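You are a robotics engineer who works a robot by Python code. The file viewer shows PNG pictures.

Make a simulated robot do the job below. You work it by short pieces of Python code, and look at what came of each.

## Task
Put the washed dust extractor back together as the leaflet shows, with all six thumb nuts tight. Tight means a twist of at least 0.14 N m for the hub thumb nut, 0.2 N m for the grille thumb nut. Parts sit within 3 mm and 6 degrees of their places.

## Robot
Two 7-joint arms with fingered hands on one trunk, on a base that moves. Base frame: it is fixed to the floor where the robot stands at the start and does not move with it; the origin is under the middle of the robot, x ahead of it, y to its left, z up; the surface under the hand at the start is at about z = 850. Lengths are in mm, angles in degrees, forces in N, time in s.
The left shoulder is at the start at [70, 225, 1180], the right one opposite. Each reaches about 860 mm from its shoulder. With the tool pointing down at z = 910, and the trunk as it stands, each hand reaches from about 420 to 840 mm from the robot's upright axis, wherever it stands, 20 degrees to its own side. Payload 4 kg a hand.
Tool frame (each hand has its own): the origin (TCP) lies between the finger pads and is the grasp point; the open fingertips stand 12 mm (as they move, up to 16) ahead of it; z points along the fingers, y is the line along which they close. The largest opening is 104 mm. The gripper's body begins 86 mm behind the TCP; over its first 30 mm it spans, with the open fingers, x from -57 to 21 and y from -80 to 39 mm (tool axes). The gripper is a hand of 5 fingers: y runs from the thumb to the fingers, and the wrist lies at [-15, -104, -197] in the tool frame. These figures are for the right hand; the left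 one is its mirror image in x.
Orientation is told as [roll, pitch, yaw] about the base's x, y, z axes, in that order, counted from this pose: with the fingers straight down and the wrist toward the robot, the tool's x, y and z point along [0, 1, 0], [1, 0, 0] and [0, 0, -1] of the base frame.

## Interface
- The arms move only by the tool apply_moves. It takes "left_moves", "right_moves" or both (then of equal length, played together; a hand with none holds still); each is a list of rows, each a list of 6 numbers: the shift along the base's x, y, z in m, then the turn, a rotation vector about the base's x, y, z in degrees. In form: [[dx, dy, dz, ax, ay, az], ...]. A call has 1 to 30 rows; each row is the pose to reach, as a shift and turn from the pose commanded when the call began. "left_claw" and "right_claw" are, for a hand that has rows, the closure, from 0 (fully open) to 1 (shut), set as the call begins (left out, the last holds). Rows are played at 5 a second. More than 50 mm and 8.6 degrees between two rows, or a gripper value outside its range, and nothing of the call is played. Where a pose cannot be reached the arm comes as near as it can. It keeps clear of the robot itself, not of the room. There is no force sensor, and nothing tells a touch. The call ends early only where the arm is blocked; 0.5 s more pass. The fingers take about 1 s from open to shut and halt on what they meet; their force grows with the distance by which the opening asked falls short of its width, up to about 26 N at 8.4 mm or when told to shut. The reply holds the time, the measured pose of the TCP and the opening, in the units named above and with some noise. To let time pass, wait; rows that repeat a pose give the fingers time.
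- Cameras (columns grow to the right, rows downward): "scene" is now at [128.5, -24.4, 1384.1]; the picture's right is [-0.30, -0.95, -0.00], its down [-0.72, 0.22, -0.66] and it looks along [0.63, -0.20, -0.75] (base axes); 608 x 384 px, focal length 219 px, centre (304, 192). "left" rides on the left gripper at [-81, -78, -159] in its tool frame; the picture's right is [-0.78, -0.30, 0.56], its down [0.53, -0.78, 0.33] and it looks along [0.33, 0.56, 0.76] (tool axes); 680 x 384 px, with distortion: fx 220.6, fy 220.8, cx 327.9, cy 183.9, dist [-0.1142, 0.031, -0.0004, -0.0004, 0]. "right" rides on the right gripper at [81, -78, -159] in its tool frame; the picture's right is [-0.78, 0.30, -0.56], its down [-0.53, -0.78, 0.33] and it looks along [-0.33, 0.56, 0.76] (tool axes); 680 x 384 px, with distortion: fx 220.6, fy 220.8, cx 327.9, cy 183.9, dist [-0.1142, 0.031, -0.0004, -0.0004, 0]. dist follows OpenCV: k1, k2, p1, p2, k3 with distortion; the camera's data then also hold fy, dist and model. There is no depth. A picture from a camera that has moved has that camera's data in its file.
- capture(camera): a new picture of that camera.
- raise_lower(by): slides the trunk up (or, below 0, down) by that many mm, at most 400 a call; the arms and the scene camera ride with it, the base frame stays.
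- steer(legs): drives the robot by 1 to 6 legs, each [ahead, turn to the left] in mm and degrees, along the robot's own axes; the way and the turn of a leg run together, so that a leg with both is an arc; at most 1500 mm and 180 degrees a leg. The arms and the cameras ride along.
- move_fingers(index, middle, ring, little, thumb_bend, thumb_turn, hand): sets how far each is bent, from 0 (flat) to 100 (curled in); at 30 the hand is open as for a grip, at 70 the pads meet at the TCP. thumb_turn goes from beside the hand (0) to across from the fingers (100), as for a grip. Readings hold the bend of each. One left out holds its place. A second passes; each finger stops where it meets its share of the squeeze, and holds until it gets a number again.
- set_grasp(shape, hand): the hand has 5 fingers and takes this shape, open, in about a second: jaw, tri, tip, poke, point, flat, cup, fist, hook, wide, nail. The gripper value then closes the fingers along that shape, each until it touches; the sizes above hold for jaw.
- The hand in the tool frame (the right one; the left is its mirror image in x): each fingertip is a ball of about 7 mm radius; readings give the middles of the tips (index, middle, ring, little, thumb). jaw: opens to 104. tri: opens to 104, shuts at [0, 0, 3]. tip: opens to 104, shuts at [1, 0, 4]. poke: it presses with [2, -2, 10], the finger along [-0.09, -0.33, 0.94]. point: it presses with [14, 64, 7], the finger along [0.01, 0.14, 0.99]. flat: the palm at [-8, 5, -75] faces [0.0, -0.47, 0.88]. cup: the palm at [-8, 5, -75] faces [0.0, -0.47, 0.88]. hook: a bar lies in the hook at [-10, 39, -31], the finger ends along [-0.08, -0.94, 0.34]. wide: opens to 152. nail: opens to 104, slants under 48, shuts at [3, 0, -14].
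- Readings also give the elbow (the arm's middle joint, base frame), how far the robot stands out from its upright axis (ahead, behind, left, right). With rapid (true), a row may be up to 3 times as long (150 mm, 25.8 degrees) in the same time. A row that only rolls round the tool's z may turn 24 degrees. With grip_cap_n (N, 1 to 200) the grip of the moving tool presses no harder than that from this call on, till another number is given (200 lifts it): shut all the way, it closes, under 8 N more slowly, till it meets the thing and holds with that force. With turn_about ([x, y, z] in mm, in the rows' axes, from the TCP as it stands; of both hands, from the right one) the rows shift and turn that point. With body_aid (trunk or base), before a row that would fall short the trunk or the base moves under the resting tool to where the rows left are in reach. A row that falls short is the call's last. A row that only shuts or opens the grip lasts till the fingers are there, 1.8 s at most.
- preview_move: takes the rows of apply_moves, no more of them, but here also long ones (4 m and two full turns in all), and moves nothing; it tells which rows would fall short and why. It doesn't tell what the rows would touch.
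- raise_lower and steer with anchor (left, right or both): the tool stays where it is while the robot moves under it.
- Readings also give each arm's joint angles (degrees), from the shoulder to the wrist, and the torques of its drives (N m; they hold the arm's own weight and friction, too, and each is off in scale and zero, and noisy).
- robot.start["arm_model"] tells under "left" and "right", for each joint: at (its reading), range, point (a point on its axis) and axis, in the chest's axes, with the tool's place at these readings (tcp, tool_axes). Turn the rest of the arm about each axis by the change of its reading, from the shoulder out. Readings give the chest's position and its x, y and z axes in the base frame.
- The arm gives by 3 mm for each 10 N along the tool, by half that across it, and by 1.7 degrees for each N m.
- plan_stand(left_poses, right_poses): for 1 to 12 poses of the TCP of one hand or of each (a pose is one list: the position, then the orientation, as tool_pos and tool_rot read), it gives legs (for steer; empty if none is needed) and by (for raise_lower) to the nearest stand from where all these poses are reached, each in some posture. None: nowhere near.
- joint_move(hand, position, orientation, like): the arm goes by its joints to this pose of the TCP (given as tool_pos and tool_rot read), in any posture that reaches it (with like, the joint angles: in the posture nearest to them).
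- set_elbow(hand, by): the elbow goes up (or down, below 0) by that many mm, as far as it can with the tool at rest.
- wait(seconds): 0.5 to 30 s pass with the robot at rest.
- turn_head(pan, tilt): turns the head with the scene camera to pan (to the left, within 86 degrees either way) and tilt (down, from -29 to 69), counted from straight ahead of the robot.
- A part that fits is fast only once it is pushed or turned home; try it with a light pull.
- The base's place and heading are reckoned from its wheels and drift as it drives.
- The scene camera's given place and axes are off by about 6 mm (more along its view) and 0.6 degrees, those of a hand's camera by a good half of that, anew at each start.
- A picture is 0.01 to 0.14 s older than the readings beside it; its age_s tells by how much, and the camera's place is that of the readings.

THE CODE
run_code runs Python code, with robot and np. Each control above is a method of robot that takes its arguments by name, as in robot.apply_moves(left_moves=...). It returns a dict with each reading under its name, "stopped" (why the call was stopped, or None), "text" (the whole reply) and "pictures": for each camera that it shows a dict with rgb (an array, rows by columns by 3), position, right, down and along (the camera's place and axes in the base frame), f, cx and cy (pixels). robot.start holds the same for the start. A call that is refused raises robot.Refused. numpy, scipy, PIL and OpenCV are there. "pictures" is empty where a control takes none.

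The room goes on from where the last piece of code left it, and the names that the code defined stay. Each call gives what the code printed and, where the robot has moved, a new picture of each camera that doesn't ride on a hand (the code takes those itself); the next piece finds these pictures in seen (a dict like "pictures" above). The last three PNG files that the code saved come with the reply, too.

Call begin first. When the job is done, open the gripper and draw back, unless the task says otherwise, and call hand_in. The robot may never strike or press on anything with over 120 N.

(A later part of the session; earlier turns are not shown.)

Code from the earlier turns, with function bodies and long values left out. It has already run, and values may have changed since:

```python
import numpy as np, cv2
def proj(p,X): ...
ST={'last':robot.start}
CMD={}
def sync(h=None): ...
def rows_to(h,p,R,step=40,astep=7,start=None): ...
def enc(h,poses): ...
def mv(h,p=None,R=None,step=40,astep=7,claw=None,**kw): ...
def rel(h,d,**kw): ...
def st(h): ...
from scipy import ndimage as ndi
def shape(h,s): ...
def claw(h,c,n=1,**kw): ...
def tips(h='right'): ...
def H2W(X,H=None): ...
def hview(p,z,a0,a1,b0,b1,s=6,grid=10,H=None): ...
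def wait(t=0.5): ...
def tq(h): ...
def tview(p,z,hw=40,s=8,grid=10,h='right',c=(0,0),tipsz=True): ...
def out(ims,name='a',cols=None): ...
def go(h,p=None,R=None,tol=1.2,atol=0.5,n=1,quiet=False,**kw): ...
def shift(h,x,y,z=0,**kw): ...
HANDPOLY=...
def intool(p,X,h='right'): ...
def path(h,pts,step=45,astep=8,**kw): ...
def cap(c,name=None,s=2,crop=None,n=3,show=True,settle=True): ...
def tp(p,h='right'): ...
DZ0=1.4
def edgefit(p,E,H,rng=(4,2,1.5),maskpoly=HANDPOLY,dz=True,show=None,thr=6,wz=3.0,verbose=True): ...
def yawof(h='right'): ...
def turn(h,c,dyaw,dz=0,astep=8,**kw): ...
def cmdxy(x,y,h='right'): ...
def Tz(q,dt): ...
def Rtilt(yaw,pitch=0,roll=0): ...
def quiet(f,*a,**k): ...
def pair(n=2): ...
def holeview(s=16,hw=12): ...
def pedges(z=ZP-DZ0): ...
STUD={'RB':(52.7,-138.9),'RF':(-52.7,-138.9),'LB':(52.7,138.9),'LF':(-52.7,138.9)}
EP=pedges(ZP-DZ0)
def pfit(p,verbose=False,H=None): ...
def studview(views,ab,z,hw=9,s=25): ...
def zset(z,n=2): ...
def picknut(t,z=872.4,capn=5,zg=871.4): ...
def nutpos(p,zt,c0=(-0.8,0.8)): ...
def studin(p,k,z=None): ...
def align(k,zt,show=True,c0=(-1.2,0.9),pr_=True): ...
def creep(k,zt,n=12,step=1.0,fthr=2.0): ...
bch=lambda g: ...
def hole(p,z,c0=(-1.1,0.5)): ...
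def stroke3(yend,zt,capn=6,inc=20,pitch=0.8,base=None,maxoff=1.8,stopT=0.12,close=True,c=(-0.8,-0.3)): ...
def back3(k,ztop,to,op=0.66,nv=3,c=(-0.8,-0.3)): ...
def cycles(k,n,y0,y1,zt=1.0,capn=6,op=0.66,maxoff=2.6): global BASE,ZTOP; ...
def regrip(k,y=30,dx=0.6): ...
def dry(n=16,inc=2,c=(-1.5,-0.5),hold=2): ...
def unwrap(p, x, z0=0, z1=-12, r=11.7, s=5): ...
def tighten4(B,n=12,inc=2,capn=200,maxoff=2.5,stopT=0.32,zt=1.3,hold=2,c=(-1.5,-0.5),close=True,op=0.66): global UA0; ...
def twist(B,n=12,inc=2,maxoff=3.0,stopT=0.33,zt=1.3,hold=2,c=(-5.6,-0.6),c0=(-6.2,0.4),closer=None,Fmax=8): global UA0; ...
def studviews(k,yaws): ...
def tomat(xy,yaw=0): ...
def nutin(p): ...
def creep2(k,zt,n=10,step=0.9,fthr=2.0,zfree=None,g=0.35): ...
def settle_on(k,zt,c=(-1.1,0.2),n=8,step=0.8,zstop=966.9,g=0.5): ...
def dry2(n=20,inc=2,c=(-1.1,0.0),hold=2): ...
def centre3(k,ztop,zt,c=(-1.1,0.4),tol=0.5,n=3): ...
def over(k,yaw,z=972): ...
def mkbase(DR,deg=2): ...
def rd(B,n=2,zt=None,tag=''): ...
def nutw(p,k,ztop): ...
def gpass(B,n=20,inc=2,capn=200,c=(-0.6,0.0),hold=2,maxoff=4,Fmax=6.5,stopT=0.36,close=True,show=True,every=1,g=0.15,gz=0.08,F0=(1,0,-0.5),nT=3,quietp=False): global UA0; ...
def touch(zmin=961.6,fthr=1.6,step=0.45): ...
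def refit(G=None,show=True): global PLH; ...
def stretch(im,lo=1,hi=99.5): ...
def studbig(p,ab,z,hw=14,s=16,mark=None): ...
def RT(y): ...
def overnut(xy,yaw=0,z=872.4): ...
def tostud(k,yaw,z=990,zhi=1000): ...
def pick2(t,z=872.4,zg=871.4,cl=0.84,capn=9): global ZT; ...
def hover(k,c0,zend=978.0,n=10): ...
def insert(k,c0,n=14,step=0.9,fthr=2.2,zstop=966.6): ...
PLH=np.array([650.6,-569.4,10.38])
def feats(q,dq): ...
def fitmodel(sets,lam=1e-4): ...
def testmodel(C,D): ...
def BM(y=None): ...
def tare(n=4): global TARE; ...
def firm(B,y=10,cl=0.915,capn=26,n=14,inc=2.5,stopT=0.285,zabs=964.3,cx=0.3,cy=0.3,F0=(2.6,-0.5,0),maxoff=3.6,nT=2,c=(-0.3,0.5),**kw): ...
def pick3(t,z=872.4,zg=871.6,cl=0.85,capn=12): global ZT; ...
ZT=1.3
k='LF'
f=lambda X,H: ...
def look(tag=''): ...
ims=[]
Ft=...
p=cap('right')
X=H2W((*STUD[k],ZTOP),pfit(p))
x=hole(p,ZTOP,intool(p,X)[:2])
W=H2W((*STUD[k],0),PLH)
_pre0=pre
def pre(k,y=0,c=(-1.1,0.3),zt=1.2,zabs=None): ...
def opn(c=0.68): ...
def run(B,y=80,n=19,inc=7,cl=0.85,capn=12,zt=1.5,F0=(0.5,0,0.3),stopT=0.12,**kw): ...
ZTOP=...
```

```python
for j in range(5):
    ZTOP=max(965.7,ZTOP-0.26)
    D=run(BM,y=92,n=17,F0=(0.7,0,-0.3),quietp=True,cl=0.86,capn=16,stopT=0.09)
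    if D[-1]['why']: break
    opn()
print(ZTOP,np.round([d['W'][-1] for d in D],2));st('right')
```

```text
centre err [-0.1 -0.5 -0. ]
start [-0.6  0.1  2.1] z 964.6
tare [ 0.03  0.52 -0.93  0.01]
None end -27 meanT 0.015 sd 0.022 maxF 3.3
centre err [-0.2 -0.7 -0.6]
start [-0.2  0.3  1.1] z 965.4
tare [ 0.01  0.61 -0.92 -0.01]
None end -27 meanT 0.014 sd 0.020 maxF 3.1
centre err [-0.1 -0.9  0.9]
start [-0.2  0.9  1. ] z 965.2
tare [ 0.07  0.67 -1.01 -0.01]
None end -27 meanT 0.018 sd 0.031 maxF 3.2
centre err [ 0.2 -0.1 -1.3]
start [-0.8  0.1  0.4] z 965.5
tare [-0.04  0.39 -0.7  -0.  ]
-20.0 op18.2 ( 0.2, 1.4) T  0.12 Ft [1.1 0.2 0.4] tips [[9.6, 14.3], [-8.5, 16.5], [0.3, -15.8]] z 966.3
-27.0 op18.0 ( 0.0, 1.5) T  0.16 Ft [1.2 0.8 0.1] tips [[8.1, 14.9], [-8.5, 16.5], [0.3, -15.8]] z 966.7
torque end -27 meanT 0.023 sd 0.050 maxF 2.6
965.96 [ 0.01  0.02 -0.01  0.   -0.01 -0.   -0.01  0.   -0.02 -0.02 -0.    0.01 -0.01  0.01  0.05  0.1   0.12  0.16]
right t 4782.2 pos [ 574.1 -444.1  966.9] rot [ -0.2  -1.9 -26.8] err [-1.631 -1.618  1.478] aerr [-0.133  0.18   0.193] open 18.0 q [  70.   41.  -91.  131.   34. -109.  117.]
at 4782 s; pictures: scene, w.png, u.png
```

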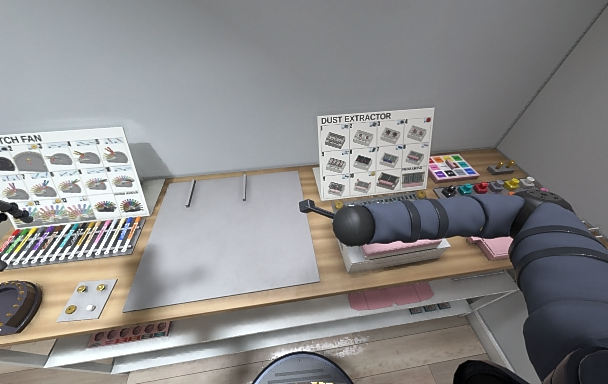

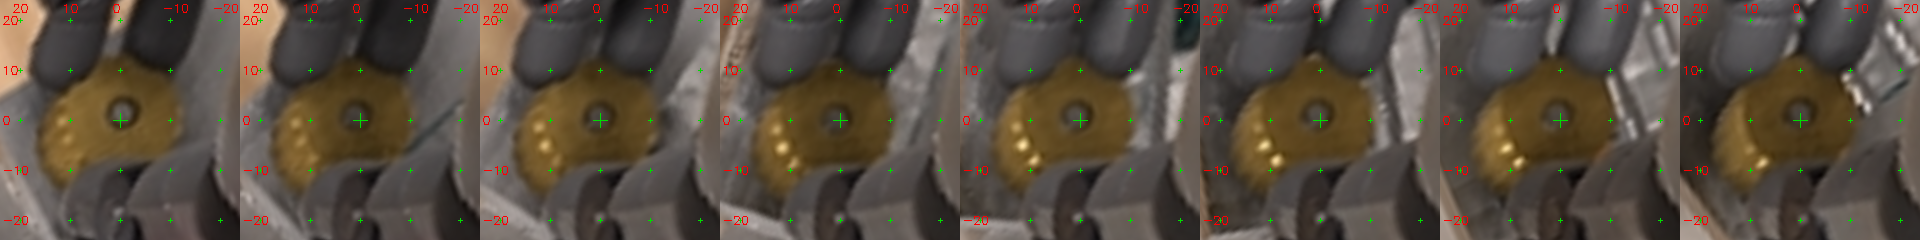

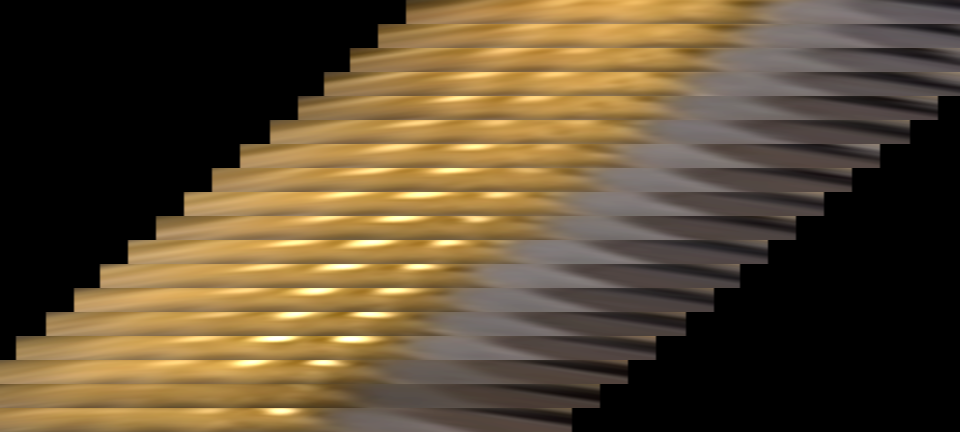

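```python
opn();ZTOP=965.6;PITCH=-2.3;sync('right');mv('right',None,RT(yawof()),quiet=True)
D=firm(BM,y=22,n=14,cl=0.91,inc=3,zabs=965.4,cx=0.3,cy=1.0,F0=(2.4,-1.8,0.0),stopT=0.29)
```

```text
centre err [-0.3 -0.3  0.1]
start [0.3 0.5 0. ] z 965.6
tare [ 0.14  0.19 -0.44 -0.  ]
 22.0 op15.3 ( 0.6, 0.5) T  0.06 Ft [-1.2 -0.3 -0.2] tips [[9.1, 13.8], [-7.2, 15.1], [-0.3, -15.5]] z 966.0
 19.0 op15.6 ( 0.1, 1.2) T  0.11 Ft [-0.4  0.4  0.4] tips [[8.2, 13.1], [-8.7, 15.0], [-1.1, -15.8]] z 966.1
 16.0 op15.0 ( 0.1, 1.4) T  0.11 Ft [ 0.3 -1.7  0.2] tips [[8.2, 13.1], [-9.8, 15.4], [-1.1, -15.8]] z 966.0
 13.0 op15.1 (-0.0, 0.8) T  0.17 Ft [ 1.8 -1.9 -0.4] tips [[7.9, 14.1], [-9.8, 15.4], [-0.1, -16.0]] z 966.5
 10.0 op15.5 ( 0.4, 0.8) T  0.16 Ft [ 2.5 -1.5  0.6] tips [[7.9, 14.1], [-8.8, 14.8], [-0.5, -15.9]] z 965.8
  7.0 op15.6 ( 0.4, 1.0) T  0.21 Ft [ 2.4  0.9 -0.6] tips [[7.9, 14.1], [-8.8, 14.8], [-0.5, -15.9]] z 966.0
  4.0 op15.5 ( 0.5, 0.5) T  0.19 Ft [ 2.2 -1.7  1.6] tips [[7.9, 14.1], [-9.3, 14.3], [0.1, -16.9]] z 965.9
  1.0 op15.5 (-0.0, 0.9) T  0.21 Ft [ 0.4 -0.2  0.7] tips [[7.9, 14.1], [-8.9, 15.0], [0.1, -16.9]] z 966.6
 -2.0 op15.6 ( 0.5, 0.7) T  0.18 Ft [ 1.3 -1.9  2.7] tips [[7.9, 14.1], [-9.8, 14.0], [0.1, -16.9]] z 966.2
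 -5.0 op15.8 (-0.2,-0.4) T  0.16 Ft [ 4.4 -0.4 -0.2] tips [[7.2, 13.0], [-9.8, 14.0], [6.3, -14.8]] z 965.0
climb end -5 meanT 0.167 sd 0.034 maxF 4.5
best mean of 2: 0.200
at 4808 s; pictures: scene, w.png, u.png
```

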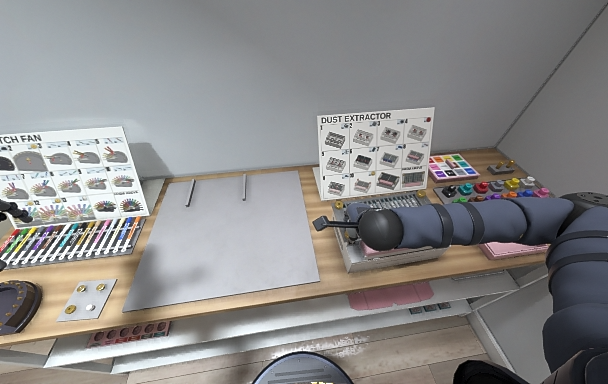

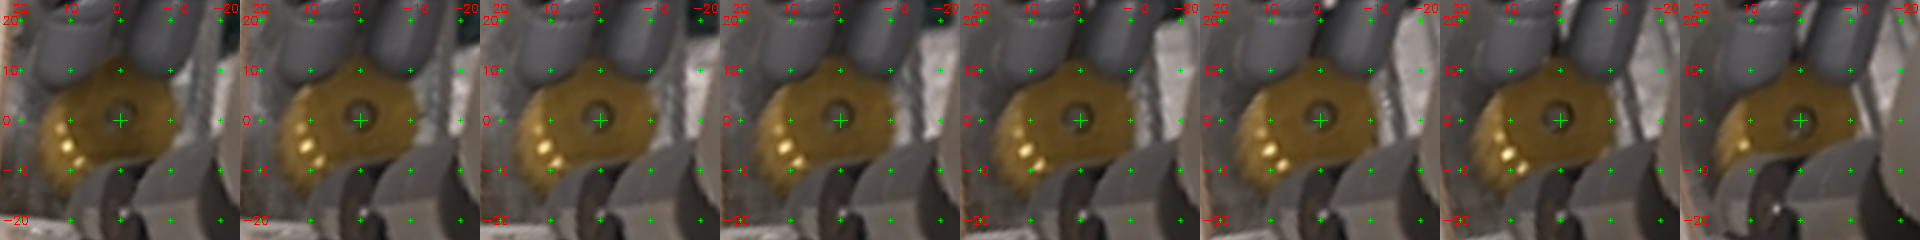

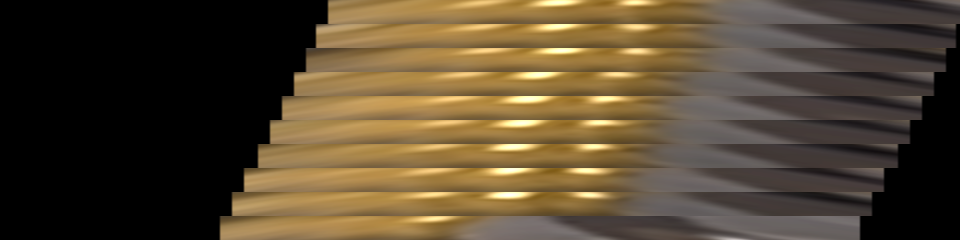

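```python
D=firm(BM,y=22,n=14,cl=0.91,inc=3,zabs=965.2,cx=0.0,cy=1.0,F0=(2.0,-1.6,0.0),stopT=0.29)
```

```text
centre err [-1.2  0.6 -0.8]
start [-0.2  2.   1.1] z 964.5
tare [-0.01 -0.   -0.2   0.01]
 22.0 op16.2 (-0.9, 0.3) T  0.05 Ft [ 1.2 -0.2 -0.6] tips [[8.6, 12.3], [-7.9, 16.1], [0.0, -16.3]] z 965.1
 19.0 op14.9 (-1.3, 0.8) T  0.05 Ft [ 1.1 -0.1 -0.1] tips [[8.2, 11.6], [-7.9, 16.1], [0.4, -14.8]] z 965.4
 16.0 op15.6 (-1.5, 1.3) T  0.15 Ft [ 2.1  0.5 -1. ] tips [[8.5, 12.7], [-10.6, 16.0], [-0.4, -14.4]] z 965.8
 13.0 op15.7 ( 0.0, 0.9) T  0.13 Ft [ 1.  -2.   0.3] tips [[9.9, 11.8], [-8.9, 16.4], [-0.1, -15.9]] z 965.3
 10.0 op15.7 (-0.2, 1.1) T  0.06 Ft [ 0.5 -3.2  0.1] tips [[9.9, 11.8], [-8.9, 16.4], [-0.9, -15.5]] z 965.2
  7.0 op16.2 (-0.9, 1.4) T  0.15 Ft [ 1.3 -1.  -0.3] tips [[8.9, 11.9], [-8.9, 16.4], [-0.9, -15.5]] z 965.6
  4.0 op16.0 (-0.7, 1.3) T  0.23 Ft [ 1.  -0.5 -0.4] tips [[8.0, 14.0], [-8.9, 16.4], [-0.4, -14.7]] z 965.2
  1.0 op16.0 (-0.7, 1.3) T  0.26 Ft [ 2.2 -1.4  0.1] tips [[8.0, 14.0], [-8.9, 16.4], [-0.4, -14.7]] z 965.4
 -2.0 op15.8 (-0.6, 1.5) T  0.26 Ft [ 2.7 -0.2 -2.4] tips [[10.2, 12.2], [-8.9, 16.4], [-0.9, -15.0]] z 965.7
 -5.0 op15.4 (-0.6, 1.3) T  0.27 Ft [ 0.8 -0.5 -0.2] tips [[10.2, 12.2], [-8.9, 16.4], [-0.5, -15.9]] z 965.3
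 -8.0 op15.5 (-0.4, 1.3) T  0.26 Ft [-0.2 -0.1 -0.1] tips [[10.2, 12.2], [-8.1, 15.9], [-0.5, -15.9]] z 965.5
-11.0 op11.3 ( 0.4,-1.0) T  0.10 Ft [ 4.3  3.2 -2.7] tips [[8.4, 9.3], [-7.7, 9.6], [13.0, 0.8]] z 964.8
climb end -11 meanT 0.173 sd 0.081 maxF 5.3
best mean of 2: 0.266
at 4838 s; pictures: scene, w.png, u.png
```

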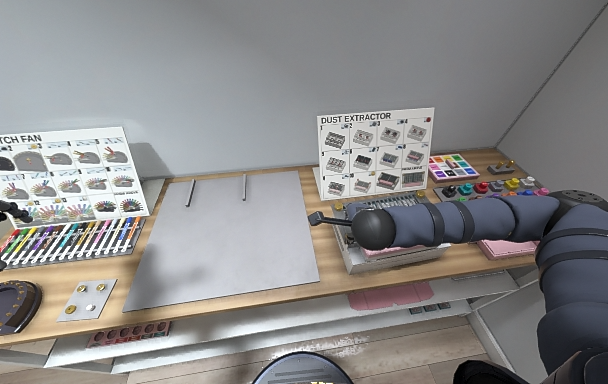

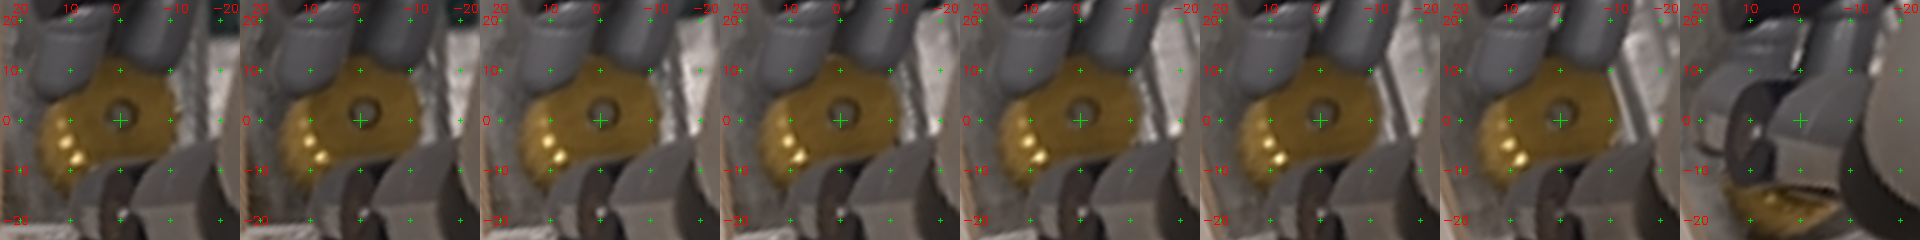

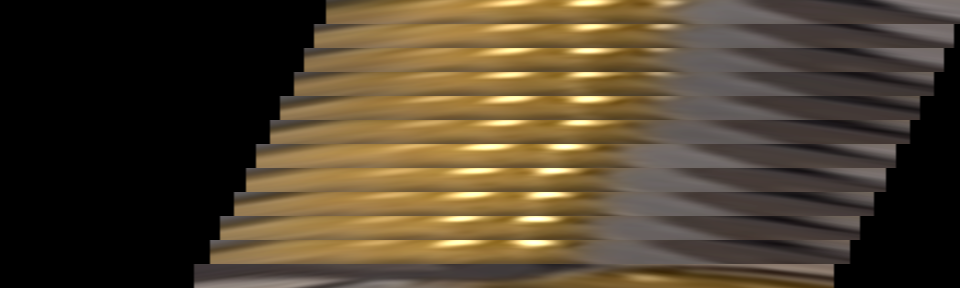

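```python
claw('right',0.62,3)
Hf,p=refit();print(PLH)
```

```text
fit [648.33, -567.79, 11.65, 1.29] n 266 inl 197 med 0.13
[ 650.6  -569.4    10.38]
at 4846 s; pictures: scene, b.png
```

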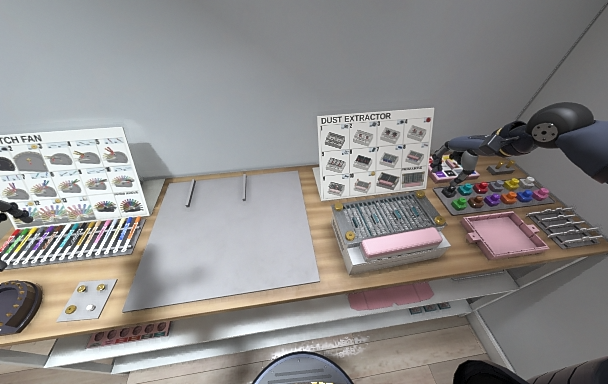

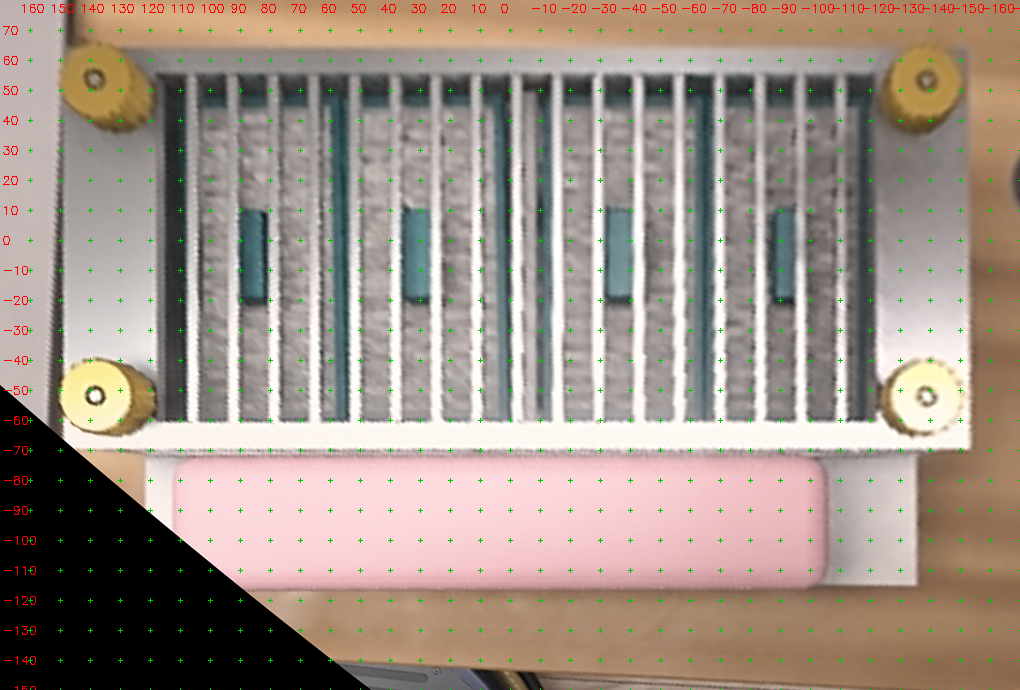

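```python
PLH=np.array([647.9,-569.3,11.55])
W=H2W((*STUD[k],0),PLH);path('right',[([W[0],W[1],1030],RT(22)),([W[0],W[1],1000],RT(22))],step=20,astep=6,quiet=True)
p=over(k,22);mv('right',CMD['right'][0]+[0,0,1],RT(22),quiet=True)
D=firm(BM,y=20,n=9,cl=0.915,inc=3,zabs=965.3,cx=0.2,cy=1.0,F0=(2.4,-1.8,0.0),stopT=0.285)
```

```text
[  1.6   0.2 -19.1]
centre err [ 0.5 -0.3  0.2]
centre err [-0.2 -0.9  0.5]
start [-0.1  1.9 -0.8] z 966.4
tare [-0.04 -0.   -0.11 -0.01]
 20.0 op15.5 (-0.5, 0.7) T -0.02 Ft [1.3 0.5 0. ] tips [[7.2, 13.7], [-9.0, 15.6], [-0.3, -15.3]] z 965.3
 17.0 op15.3 (-0.5, 1.3) T  0.04 Ft [ 3.8  0.9 -2.1] tips [[8.9, 13.2], [-9.3, 16.5], [-0.1, -15.1]] z 965.4
 14.0 op15.1 (-0.7, 1.2) T  0.10 Ft [ 3.4  1.1 -1.8] tips [[8.9, 13.2], [-10.0, 16.0], [-1.3, -14.8]] z 965.1
 11.0 op13.8 (-0.6, 0.5) T  0.14 Ft [ 3.1  1.4 -0.8] tips [[8.0, 13.5], [-9.4, 16.4], [-2.2, -15.8]] z 964.5
  8.0 op14.9 (-0.8, 0.2) T  0.15 Ft [ 3.7 -0.9 -0.3] tips [[9.6, 12.7], [-9.1, 14.8], [-2.2, -15.8]] z 964.9
  5.0 op15.0 (-0.3, 0.7) T  0.14 Ft [ 0.4 -0.7 -0.3] tips [[9.6, 12.7], [-9.1, 14.8], [-2.2, -15.8]] z 965.2
  2.0 op14.8 (-0.6, 1.1) T  0.10 Ft [-0.3 -0.7 -0.1] tips [[9.6, 12.7], [-9.1, 14.8], [-1.1, -16.7]] z 965.2
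 -1.0 op14.4 (-0.4, 0.4) T  0.21 Ft [ 2.4 -1.8 -0.4] tips [[9.6, 12.7], [-9.1, 14.8], [-2.0, -15.6]] z 964.7
 -4.0 op14.5 ( 0.4, 0.2) T  0.20 Ft [ 2.  -1.9  0.1] tips [[9.6, 12.7], [-7.6, 14.9], [-1.6, -15.8]] z 964.9
 -7.0 op14.4 ( 0.0, 0.4) T  0.29 Ft [ 2.6 -2.3  0.2] tips [[9.6, 12.7], [-7.6, 14.9], [-1.6, -15.8]] z 965.3
None end -7 meanT 0.151 sd 0.068 maxF 3.9
best mean of 2: 0.243
at 4884 s; pictures: scene, w.png, u.png
```

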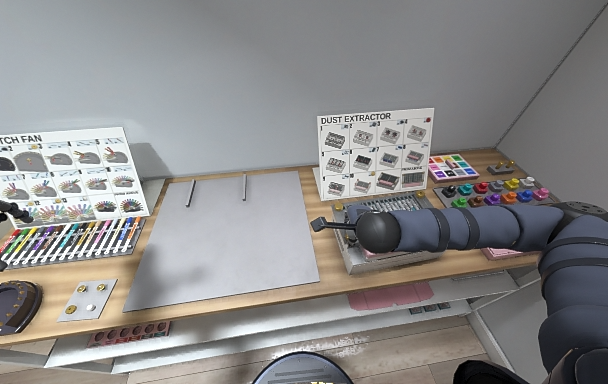

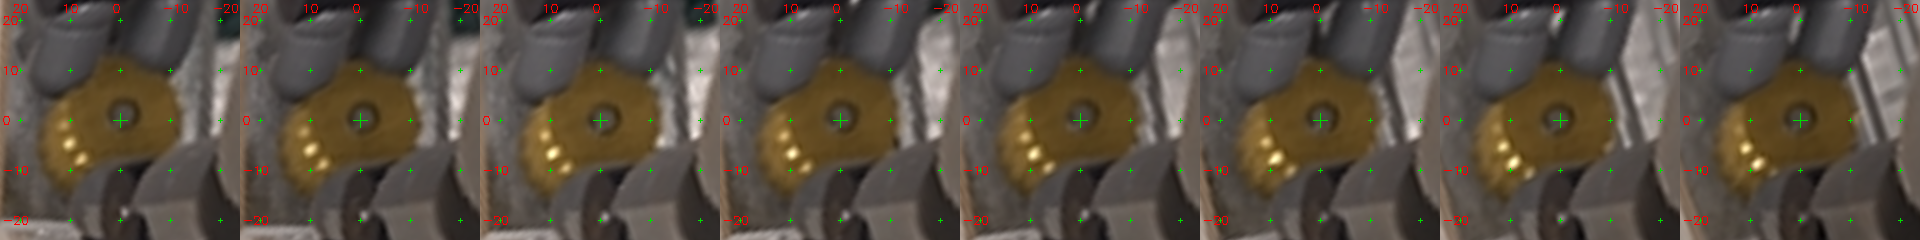

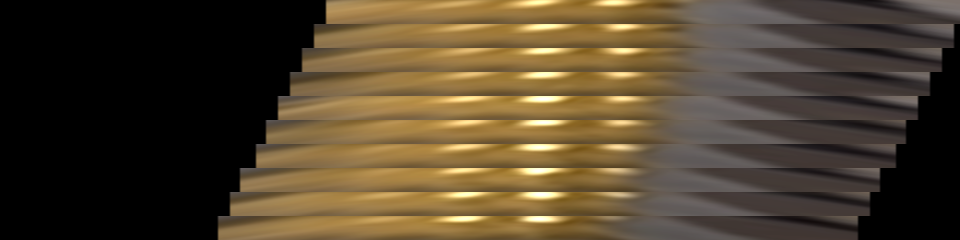

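```python
k='RF';claw('right',0.66,2)
sync('right');P=CMD['right'][0];W=H2W((*STUD[k],0),PLH)
path('right',[([P[0],P[1],1005],RT(yawof())),([W[0],W[1],1005],RT(-10))],step=15,astep=6,quiet=True)
PLH=np.array([648.2,-568.0,11.65])
p=over(k,-10);mv('right',CMD['right'][0]+[0,0,1],RT(-10),quiet=True)
D=firm(BM,y=-20,n=10,cl=0.915,inc=3,zabs=965.0,cx=0.3,cy=1.0,F0=(2.4,-1.8,0.0),stopT=0.285)
```

```text
[  0.7   1.5 -18.3]
centre err [ 0.5 -0.8 -0.1]
centre err [-0.5  0.1  0.3]
start [-0.1  1.4  0.1] z 965.5
tare [0.16 0.09 0.06 0.  ]
-20.0 op17.1 ( 0.2, 1.3) T -0.01 Ft [-0.6  0.6  1.1] tips [[8.9, 13.6], [-8.8, 16.4], [1.3, -14.7]] z 965.2
-23.0 op16.4 (-0.0, 1.1) T -0.01 Ft [-0.2  0.4  0.4] tips [[8.9, 13.4], [-8.1, 16.4], [-1.4, -15.3]] z 965.3
-26.0 op15.3 ( 0.1, 1.5) T  0.07 Ft [ 2.4 -1.  -0. ] tips [[8.9, 13.4], [-9.9, 16.2], [-0.8, -14.9]] z 965.7
-29.0 op15.8 (-0.0, 1.6) T  0.14 Ft [ 2.6 -0.2 -0.2] tips [[8.9, 13.4], [-8.9, 15.7], [-1.2, -14.4]] z 965.5
-32.0 op15.6 (-0.5, 1.5) T  0.23 Ft [ 3.7 -1.6  0.1] tips [[8.9, 13.4], [-8.9, 15.7], [-2.6, -15.1]] z 965.3
-35.0 op16.0 (-1.7, 0.7) T  0.28 Ft [ 3.6 -0.2 -0.6] tips [[8.0, 11.3], [-10.7, 14.3], [8.0, -12.5]] z 965.3
climb end -35 meanT 0.143 sd 0.104 maxF 4.1
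best mean of 2: 0.254
at 4917 s; pictures: scene, w.png, u.png
```

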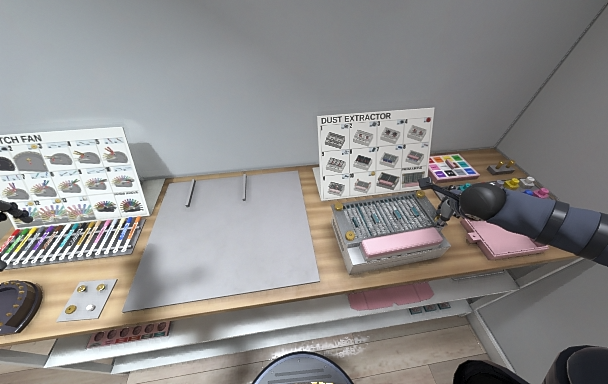

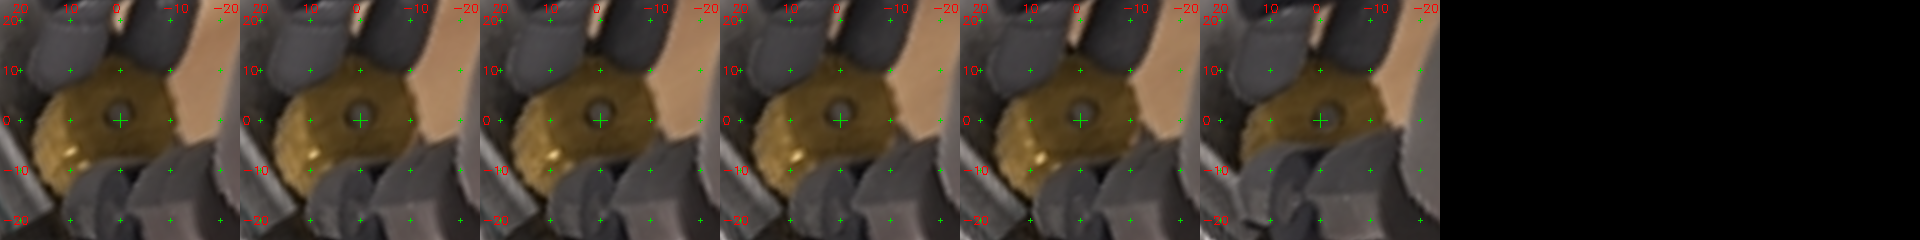

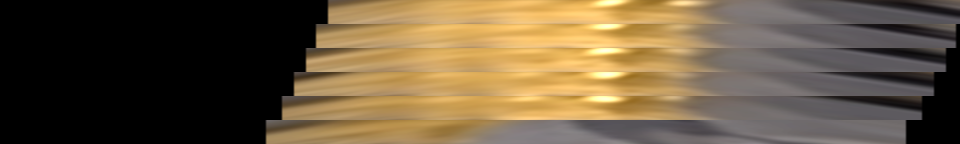

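```python
claw('right',0.62,3,grip_cap_n=10);sync('right');P=CMD['right'][0]
mv('right',[P[0],P[1],1010],RT(yawof()),step=8,quiet=True)
def camto(a,b,z,yaw):
    R=Rtilt(yaw);C=H2W((a,b,z),PLH);return C-R@np.array([81,-78,-159.]),R
HV=[]
for a,b,z,yaw in [(-170,0,1200,42),(-100,110,1160,62),(-100,-110,1160,22)]:
    P,R=camto(a,b,z,yaw);print(np.round(P));mv('right',[P[0],P[1],max(P[2],1010)],R,step=20,astep=6,quiet=True);go('right',P,R,quiet=True);wait(0.5)
    p=cap('right');Hf=edgefit(p,EP,PLH,rng=(4,2,1.5),maskpoly=HANDPOLY,verbose=True,wz=6.0);p['Hf']=Hf;HV.append(p)
out([hview(p,960,-140,-30,-170,170,s=4,grid=10,H=p['Hf']) for p in HV],'b',cols=1);out([HV[0]['rgb']],'a')
```

```text
[ 594. -610. 1041.]
fit [647.43, -569.29, 11.23, 1.38] n 147 inl 80 med 0.41
[ 636. -450. 1001.]
fit [649.98, -568.66, 12.53, 1.43] n 91 inl 62 med 0.4
[ 675. -742. 1001.]
fit [648.09, -568.73, 11.68, 1.38] n 169 inl 168 med 0.12
at 4935 s; pictures: scene, b.png, a.png
```

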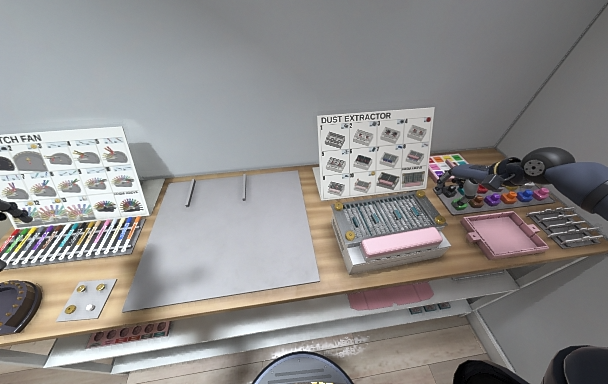

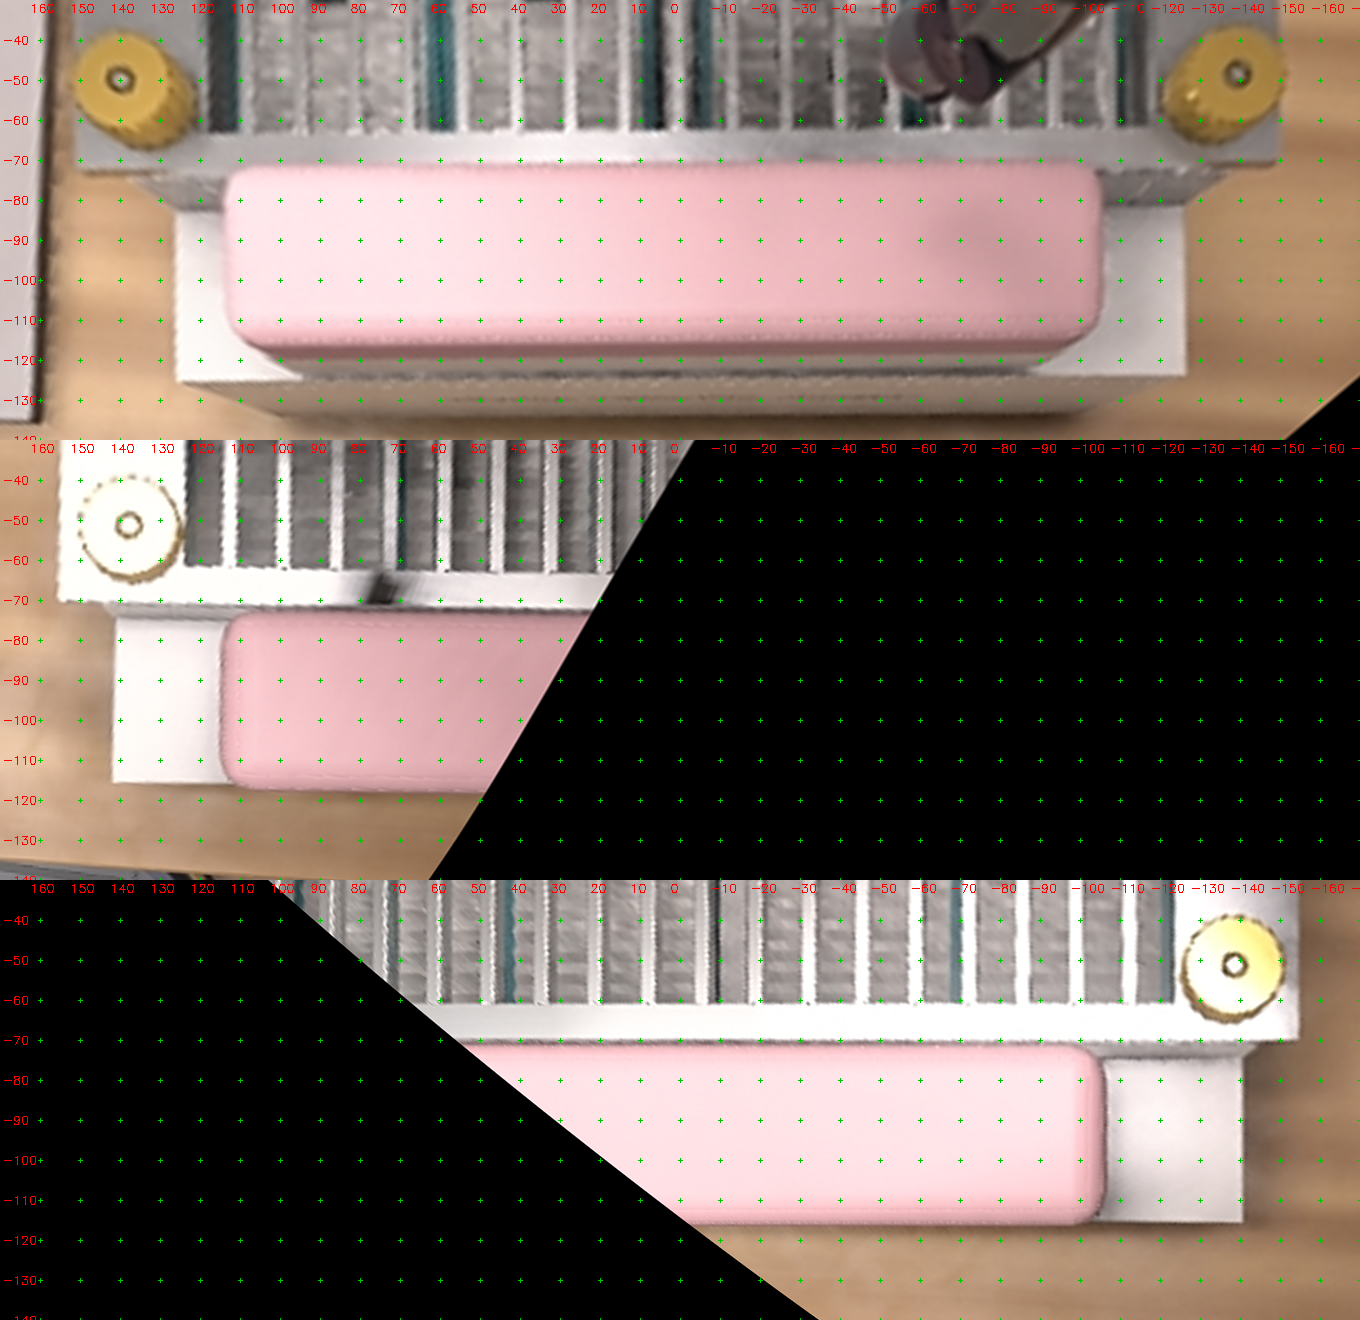

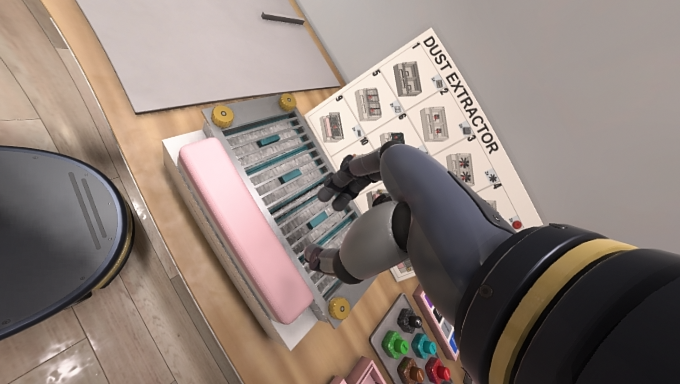

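```python
PLH=np.array([648.1,-568.7,11.65])
W=H2W((-94,135,0),PLH)
path('right',[(CMD['right'][0]*[1,1,0]+[0,0,1030],Rtilt(30)),([W[0],W[1],1030],Rtilt(80))],step=20,astep=6,quiet=True)
shape('right','poke'); tips()
p=cap('right');out([p['rgb']],'a')
```

```text
poke open 0.0 bend [71.0, 90.0, 91.0, 93.0, 100.0, 95.0] tips [[1.9, 1.9, 3.7], [-9.1, -3.5, -41.6], [-25.0, -7.3, -49.2], [-38.3, -7.8, -56.9], [10.0, 0.4, -39.0]]
at 4941 s; pictures: scene, a.png
```

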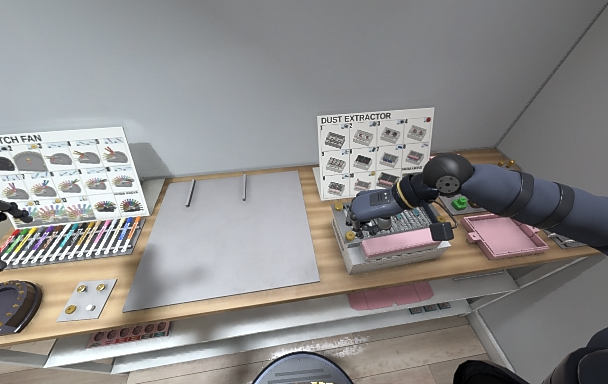

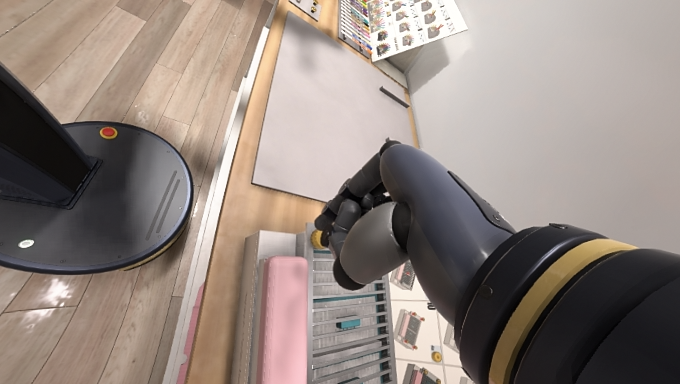

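```python
Y0=PLH[2]+90;W=H2W((-92.1,126,0),PLH)
go('right',[W[0],W[1],985],Rtilt(Y0),step=15,astep=6,quiet=True)
p=cap('right');Hf=edgefit(p,EP,PLH,rng=(4,2,1.5),maskpoly=HANDPOLY,verbose=True,wz=6.0)
TARE=np.zeros(7);tare(3)
for z in (972,965,959):
    mv('right',[W[0],W[1],z],step=5,quiet=True);Wr=Tz(ST['last']['right_joint angles'],tq('right')-BM());print(z,np.round(Wr[:3],1))
    assert np.linalg.norm(Wr[:3])<4
wait(0.5);p=cap('right');Hf=edgefit(p,EP,PLH,rng=(4,2,1.5),maskpoly=HANDPOLY,verbose=True,wz=6.0);p['Hf']=Hf;PR0=p;st('right')
out([hview(p,957,-135,-40,-130,160,s=5,grid=10,H=PLH)],'b');out([p['rgb']],'a')
```

```text
fit [644.03, -569.55, 11.77, 1.4] n 21 inl 21 med 0.13
tare [ 0.01  0.06 -0.75 -0.02]
972 [-0.1  0.3 -0.5]
965 [-0.4 -0.6  0.7]
959 [-0.4 -0.6  1. ]
fit [645.27, -569.28, 11.71, 1.4] n 17 inl 16 med 0.13
right t 4948.9 pos [ 531.4 -465.   958. ] rot [ -0.1  -0.1 101.5] err [-1.054 -1.106 -1.   ] aerr [ 0.118 -0.078 -0.15 ] open 0.0 q [ 61.  64. -76. 117. 102. -60. -54.]
at 4949 s; pictures: scene, b.png, a.png
```

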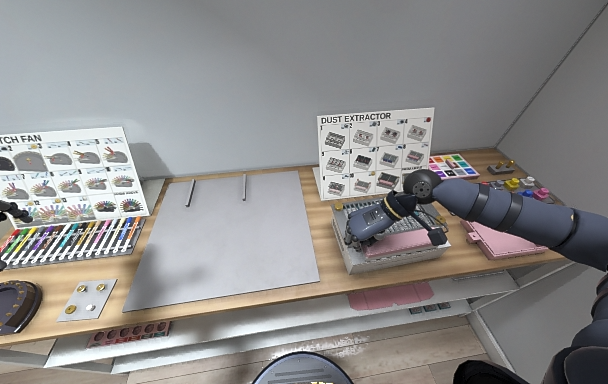

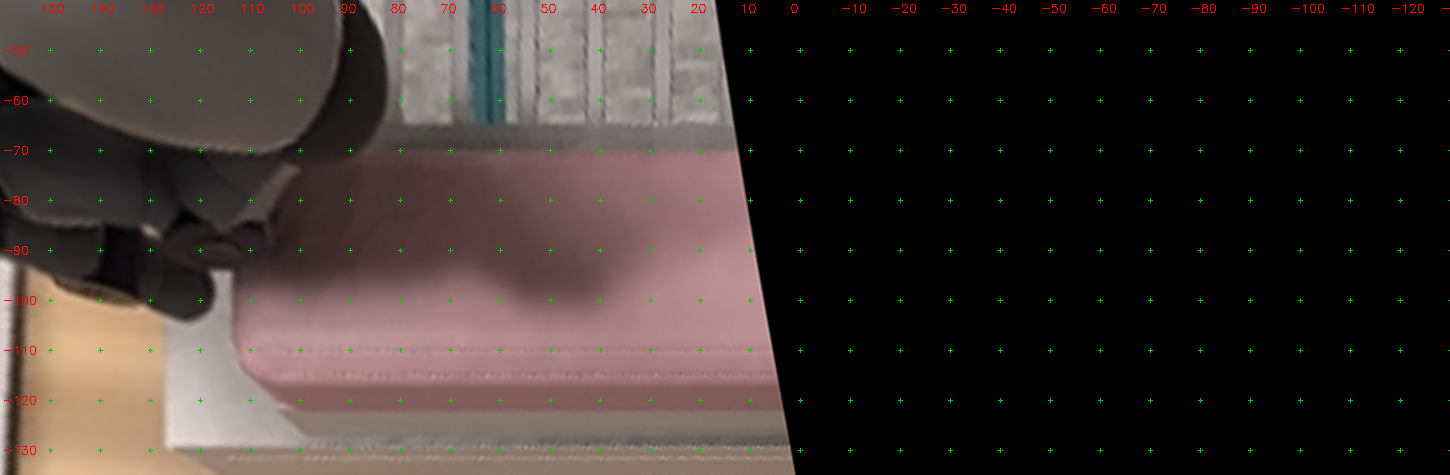

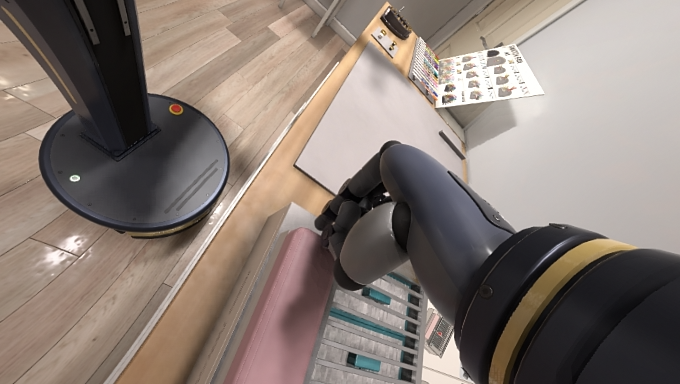

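```python
def edgeb(p,a_s,z,b0,b1,ch):
    bb=np.arange(b0,b1,0.1);pr=0
    for a in a_s:
        X=H2W(np.c_[np.full(len(bb),a),bb,np.full(len(bb),z)],PLH);uv=proj(p,X);g=p['rgb'].astype(float)
        pr=pr+ndi.map_coordinates(ch(g),[uv[:,1],uv[:,0]],order=3)
    d=np.abs(ndi.gaussian_filter1d(pr,6,order=1));return bb[d.argmax()]
def gapL(p):
    e1=edgeb(p,[-106,-107,-108],957,104,119,lambda g:g[...,0]-g[...,1]);e2=edgeb(p,[-100,-104,-108],917,140,156,lambda g:g[...,0]-g[...,2]);return e1,e2,e2-e1
g0=gapL(PR0);print(np.round(g0,1))
u=H2W((0,-1,0),PLH)-H2W((0,0,0),PLH);tare(3)
for i in range(14):
    rel('right',u*(1.5 if i<2 else 0.7),quiet=True);p=cap('right');g=gapL(p);Wr=Tz(ST['last']['right_joint angles'],tq('right')-BM())
    print(i,np.round(g,1),'moved %.1f'%(g[2]-g0[2]),np.round(Wr[:3],1))
    if g[2]-g0[2]>3.4 or np.linalg.norm(Wr[:3])>5.5: break
out([hview(p,957,-135,-40,20,160,s=6,grid=10,H=PLH)],'b')
```

```text
[113.4 147.5  34.1]
tare [-0.05  0.1  -0.74 -0.04]
0 [114.1 147.9  33.8] moved -0.3 [0.  0.1 0. ]
1 [114.3 148.3  34. ] moved -0.1 [ 0.  -0.1  0. ]
2 [114.3 148.3  34. ] moved -0.1 [-0.1  0.  -0.1]
3 [114.3 148.2  33.9] moved -0.2 [-0.1  0.   0.2]
4 [113.9 148.   34.1] moved 0.0 [ 0.   0.  -0.1]
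5 [113.4 147.6  34.2] moved 0.1 [ 0.1  0.8 -0.4]
6 [114.2 148.3  34.1] moved 0.0 [-0.1  0.4 -0.1]
7 [113.6 149.1  35.5] moved 1.4 [-0.   0.3  0.1]
8 [111.2 147.6  36.4] moved 2.3 [0.  0.3 0.2]
9 [111.1 148.2  37.1] moved 3.0 [ 0.1  0.5 -0.1]
10 [110.9 148.2  37.3] moved 3.2 [-0.1  0.3  0.1]
11 [110.9 148.9  38. ] moved 3.9 [ 0.   0.4 -0.1]
at 4961 s; pictures: scene, b.png
```

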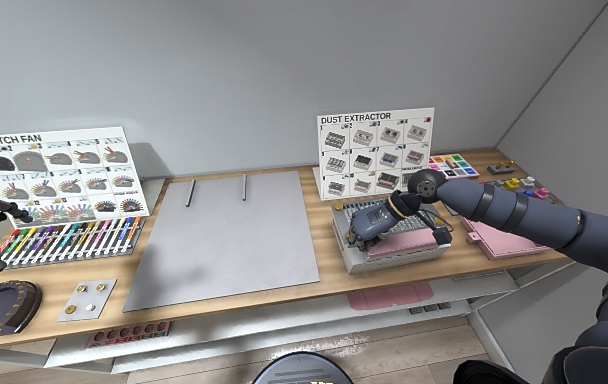

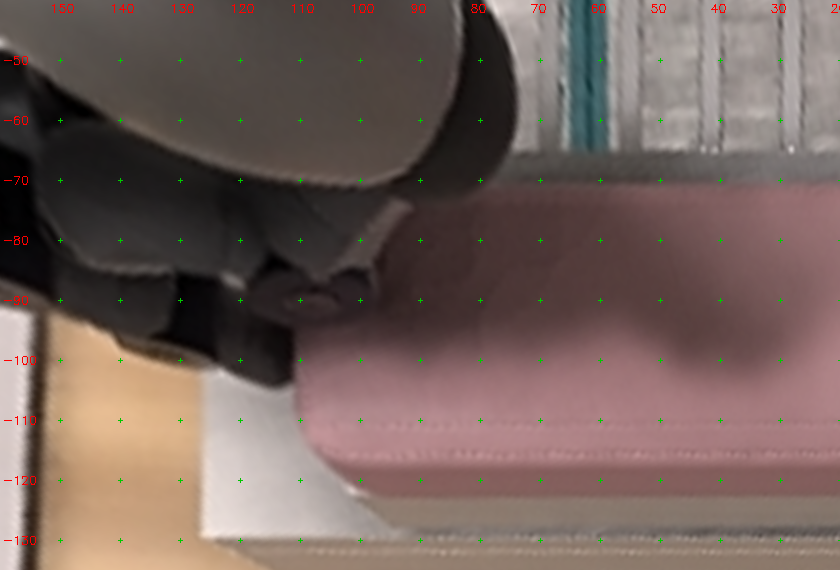

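```python
rel('right',-u*7,step=4,quiet=True);mv('right',CMD['right'][0]*[1,1,0]+[0,0,1020],step=12,quiet=True)
shape('right','tri');claw('right',0.62,2)
HV=[]
for a,b,z,yaw in [(-100,110,1170,62),(-170,0,1200,42),(-100,-110,1170,22)]:
    P,R=camto(a,b,z,yaw);mv('right',[P[0],P[1],max(P[2],1015)],R,step=20,astep=6,quiet=True);go('right',P,R,quiet=True);wait(0.5)
    p=cap('right');Hf=edgefit(p,EP,PLH,rng=(4,2,1.5),maskpoly=HANDPOLY,verbose=True,wz=6.0);p['Hf']=Hf;HV.append(p)
out([hview(p,960,-140,-30,-170,170,s=4,grid=10,H=np.r_[p['Hf'][:2],PLH[2],DZ0] if i==2 else np.r_[PLH,DZ0]) for i,p in enumerate(HV)],'b',cols=1)
```

```text
fit [646.6, -569.03, 11.29, 1.38] n 98 inl 97 med 0.13
fit [649.32, -569.13, 11.63, 1.42] n 141 inl 78 med 0.5
fit [648.25, -568.64, 11.61, 1.37] n 182 inl 180 med 0.12
at 4980 s; pictures: scene, b.png
```

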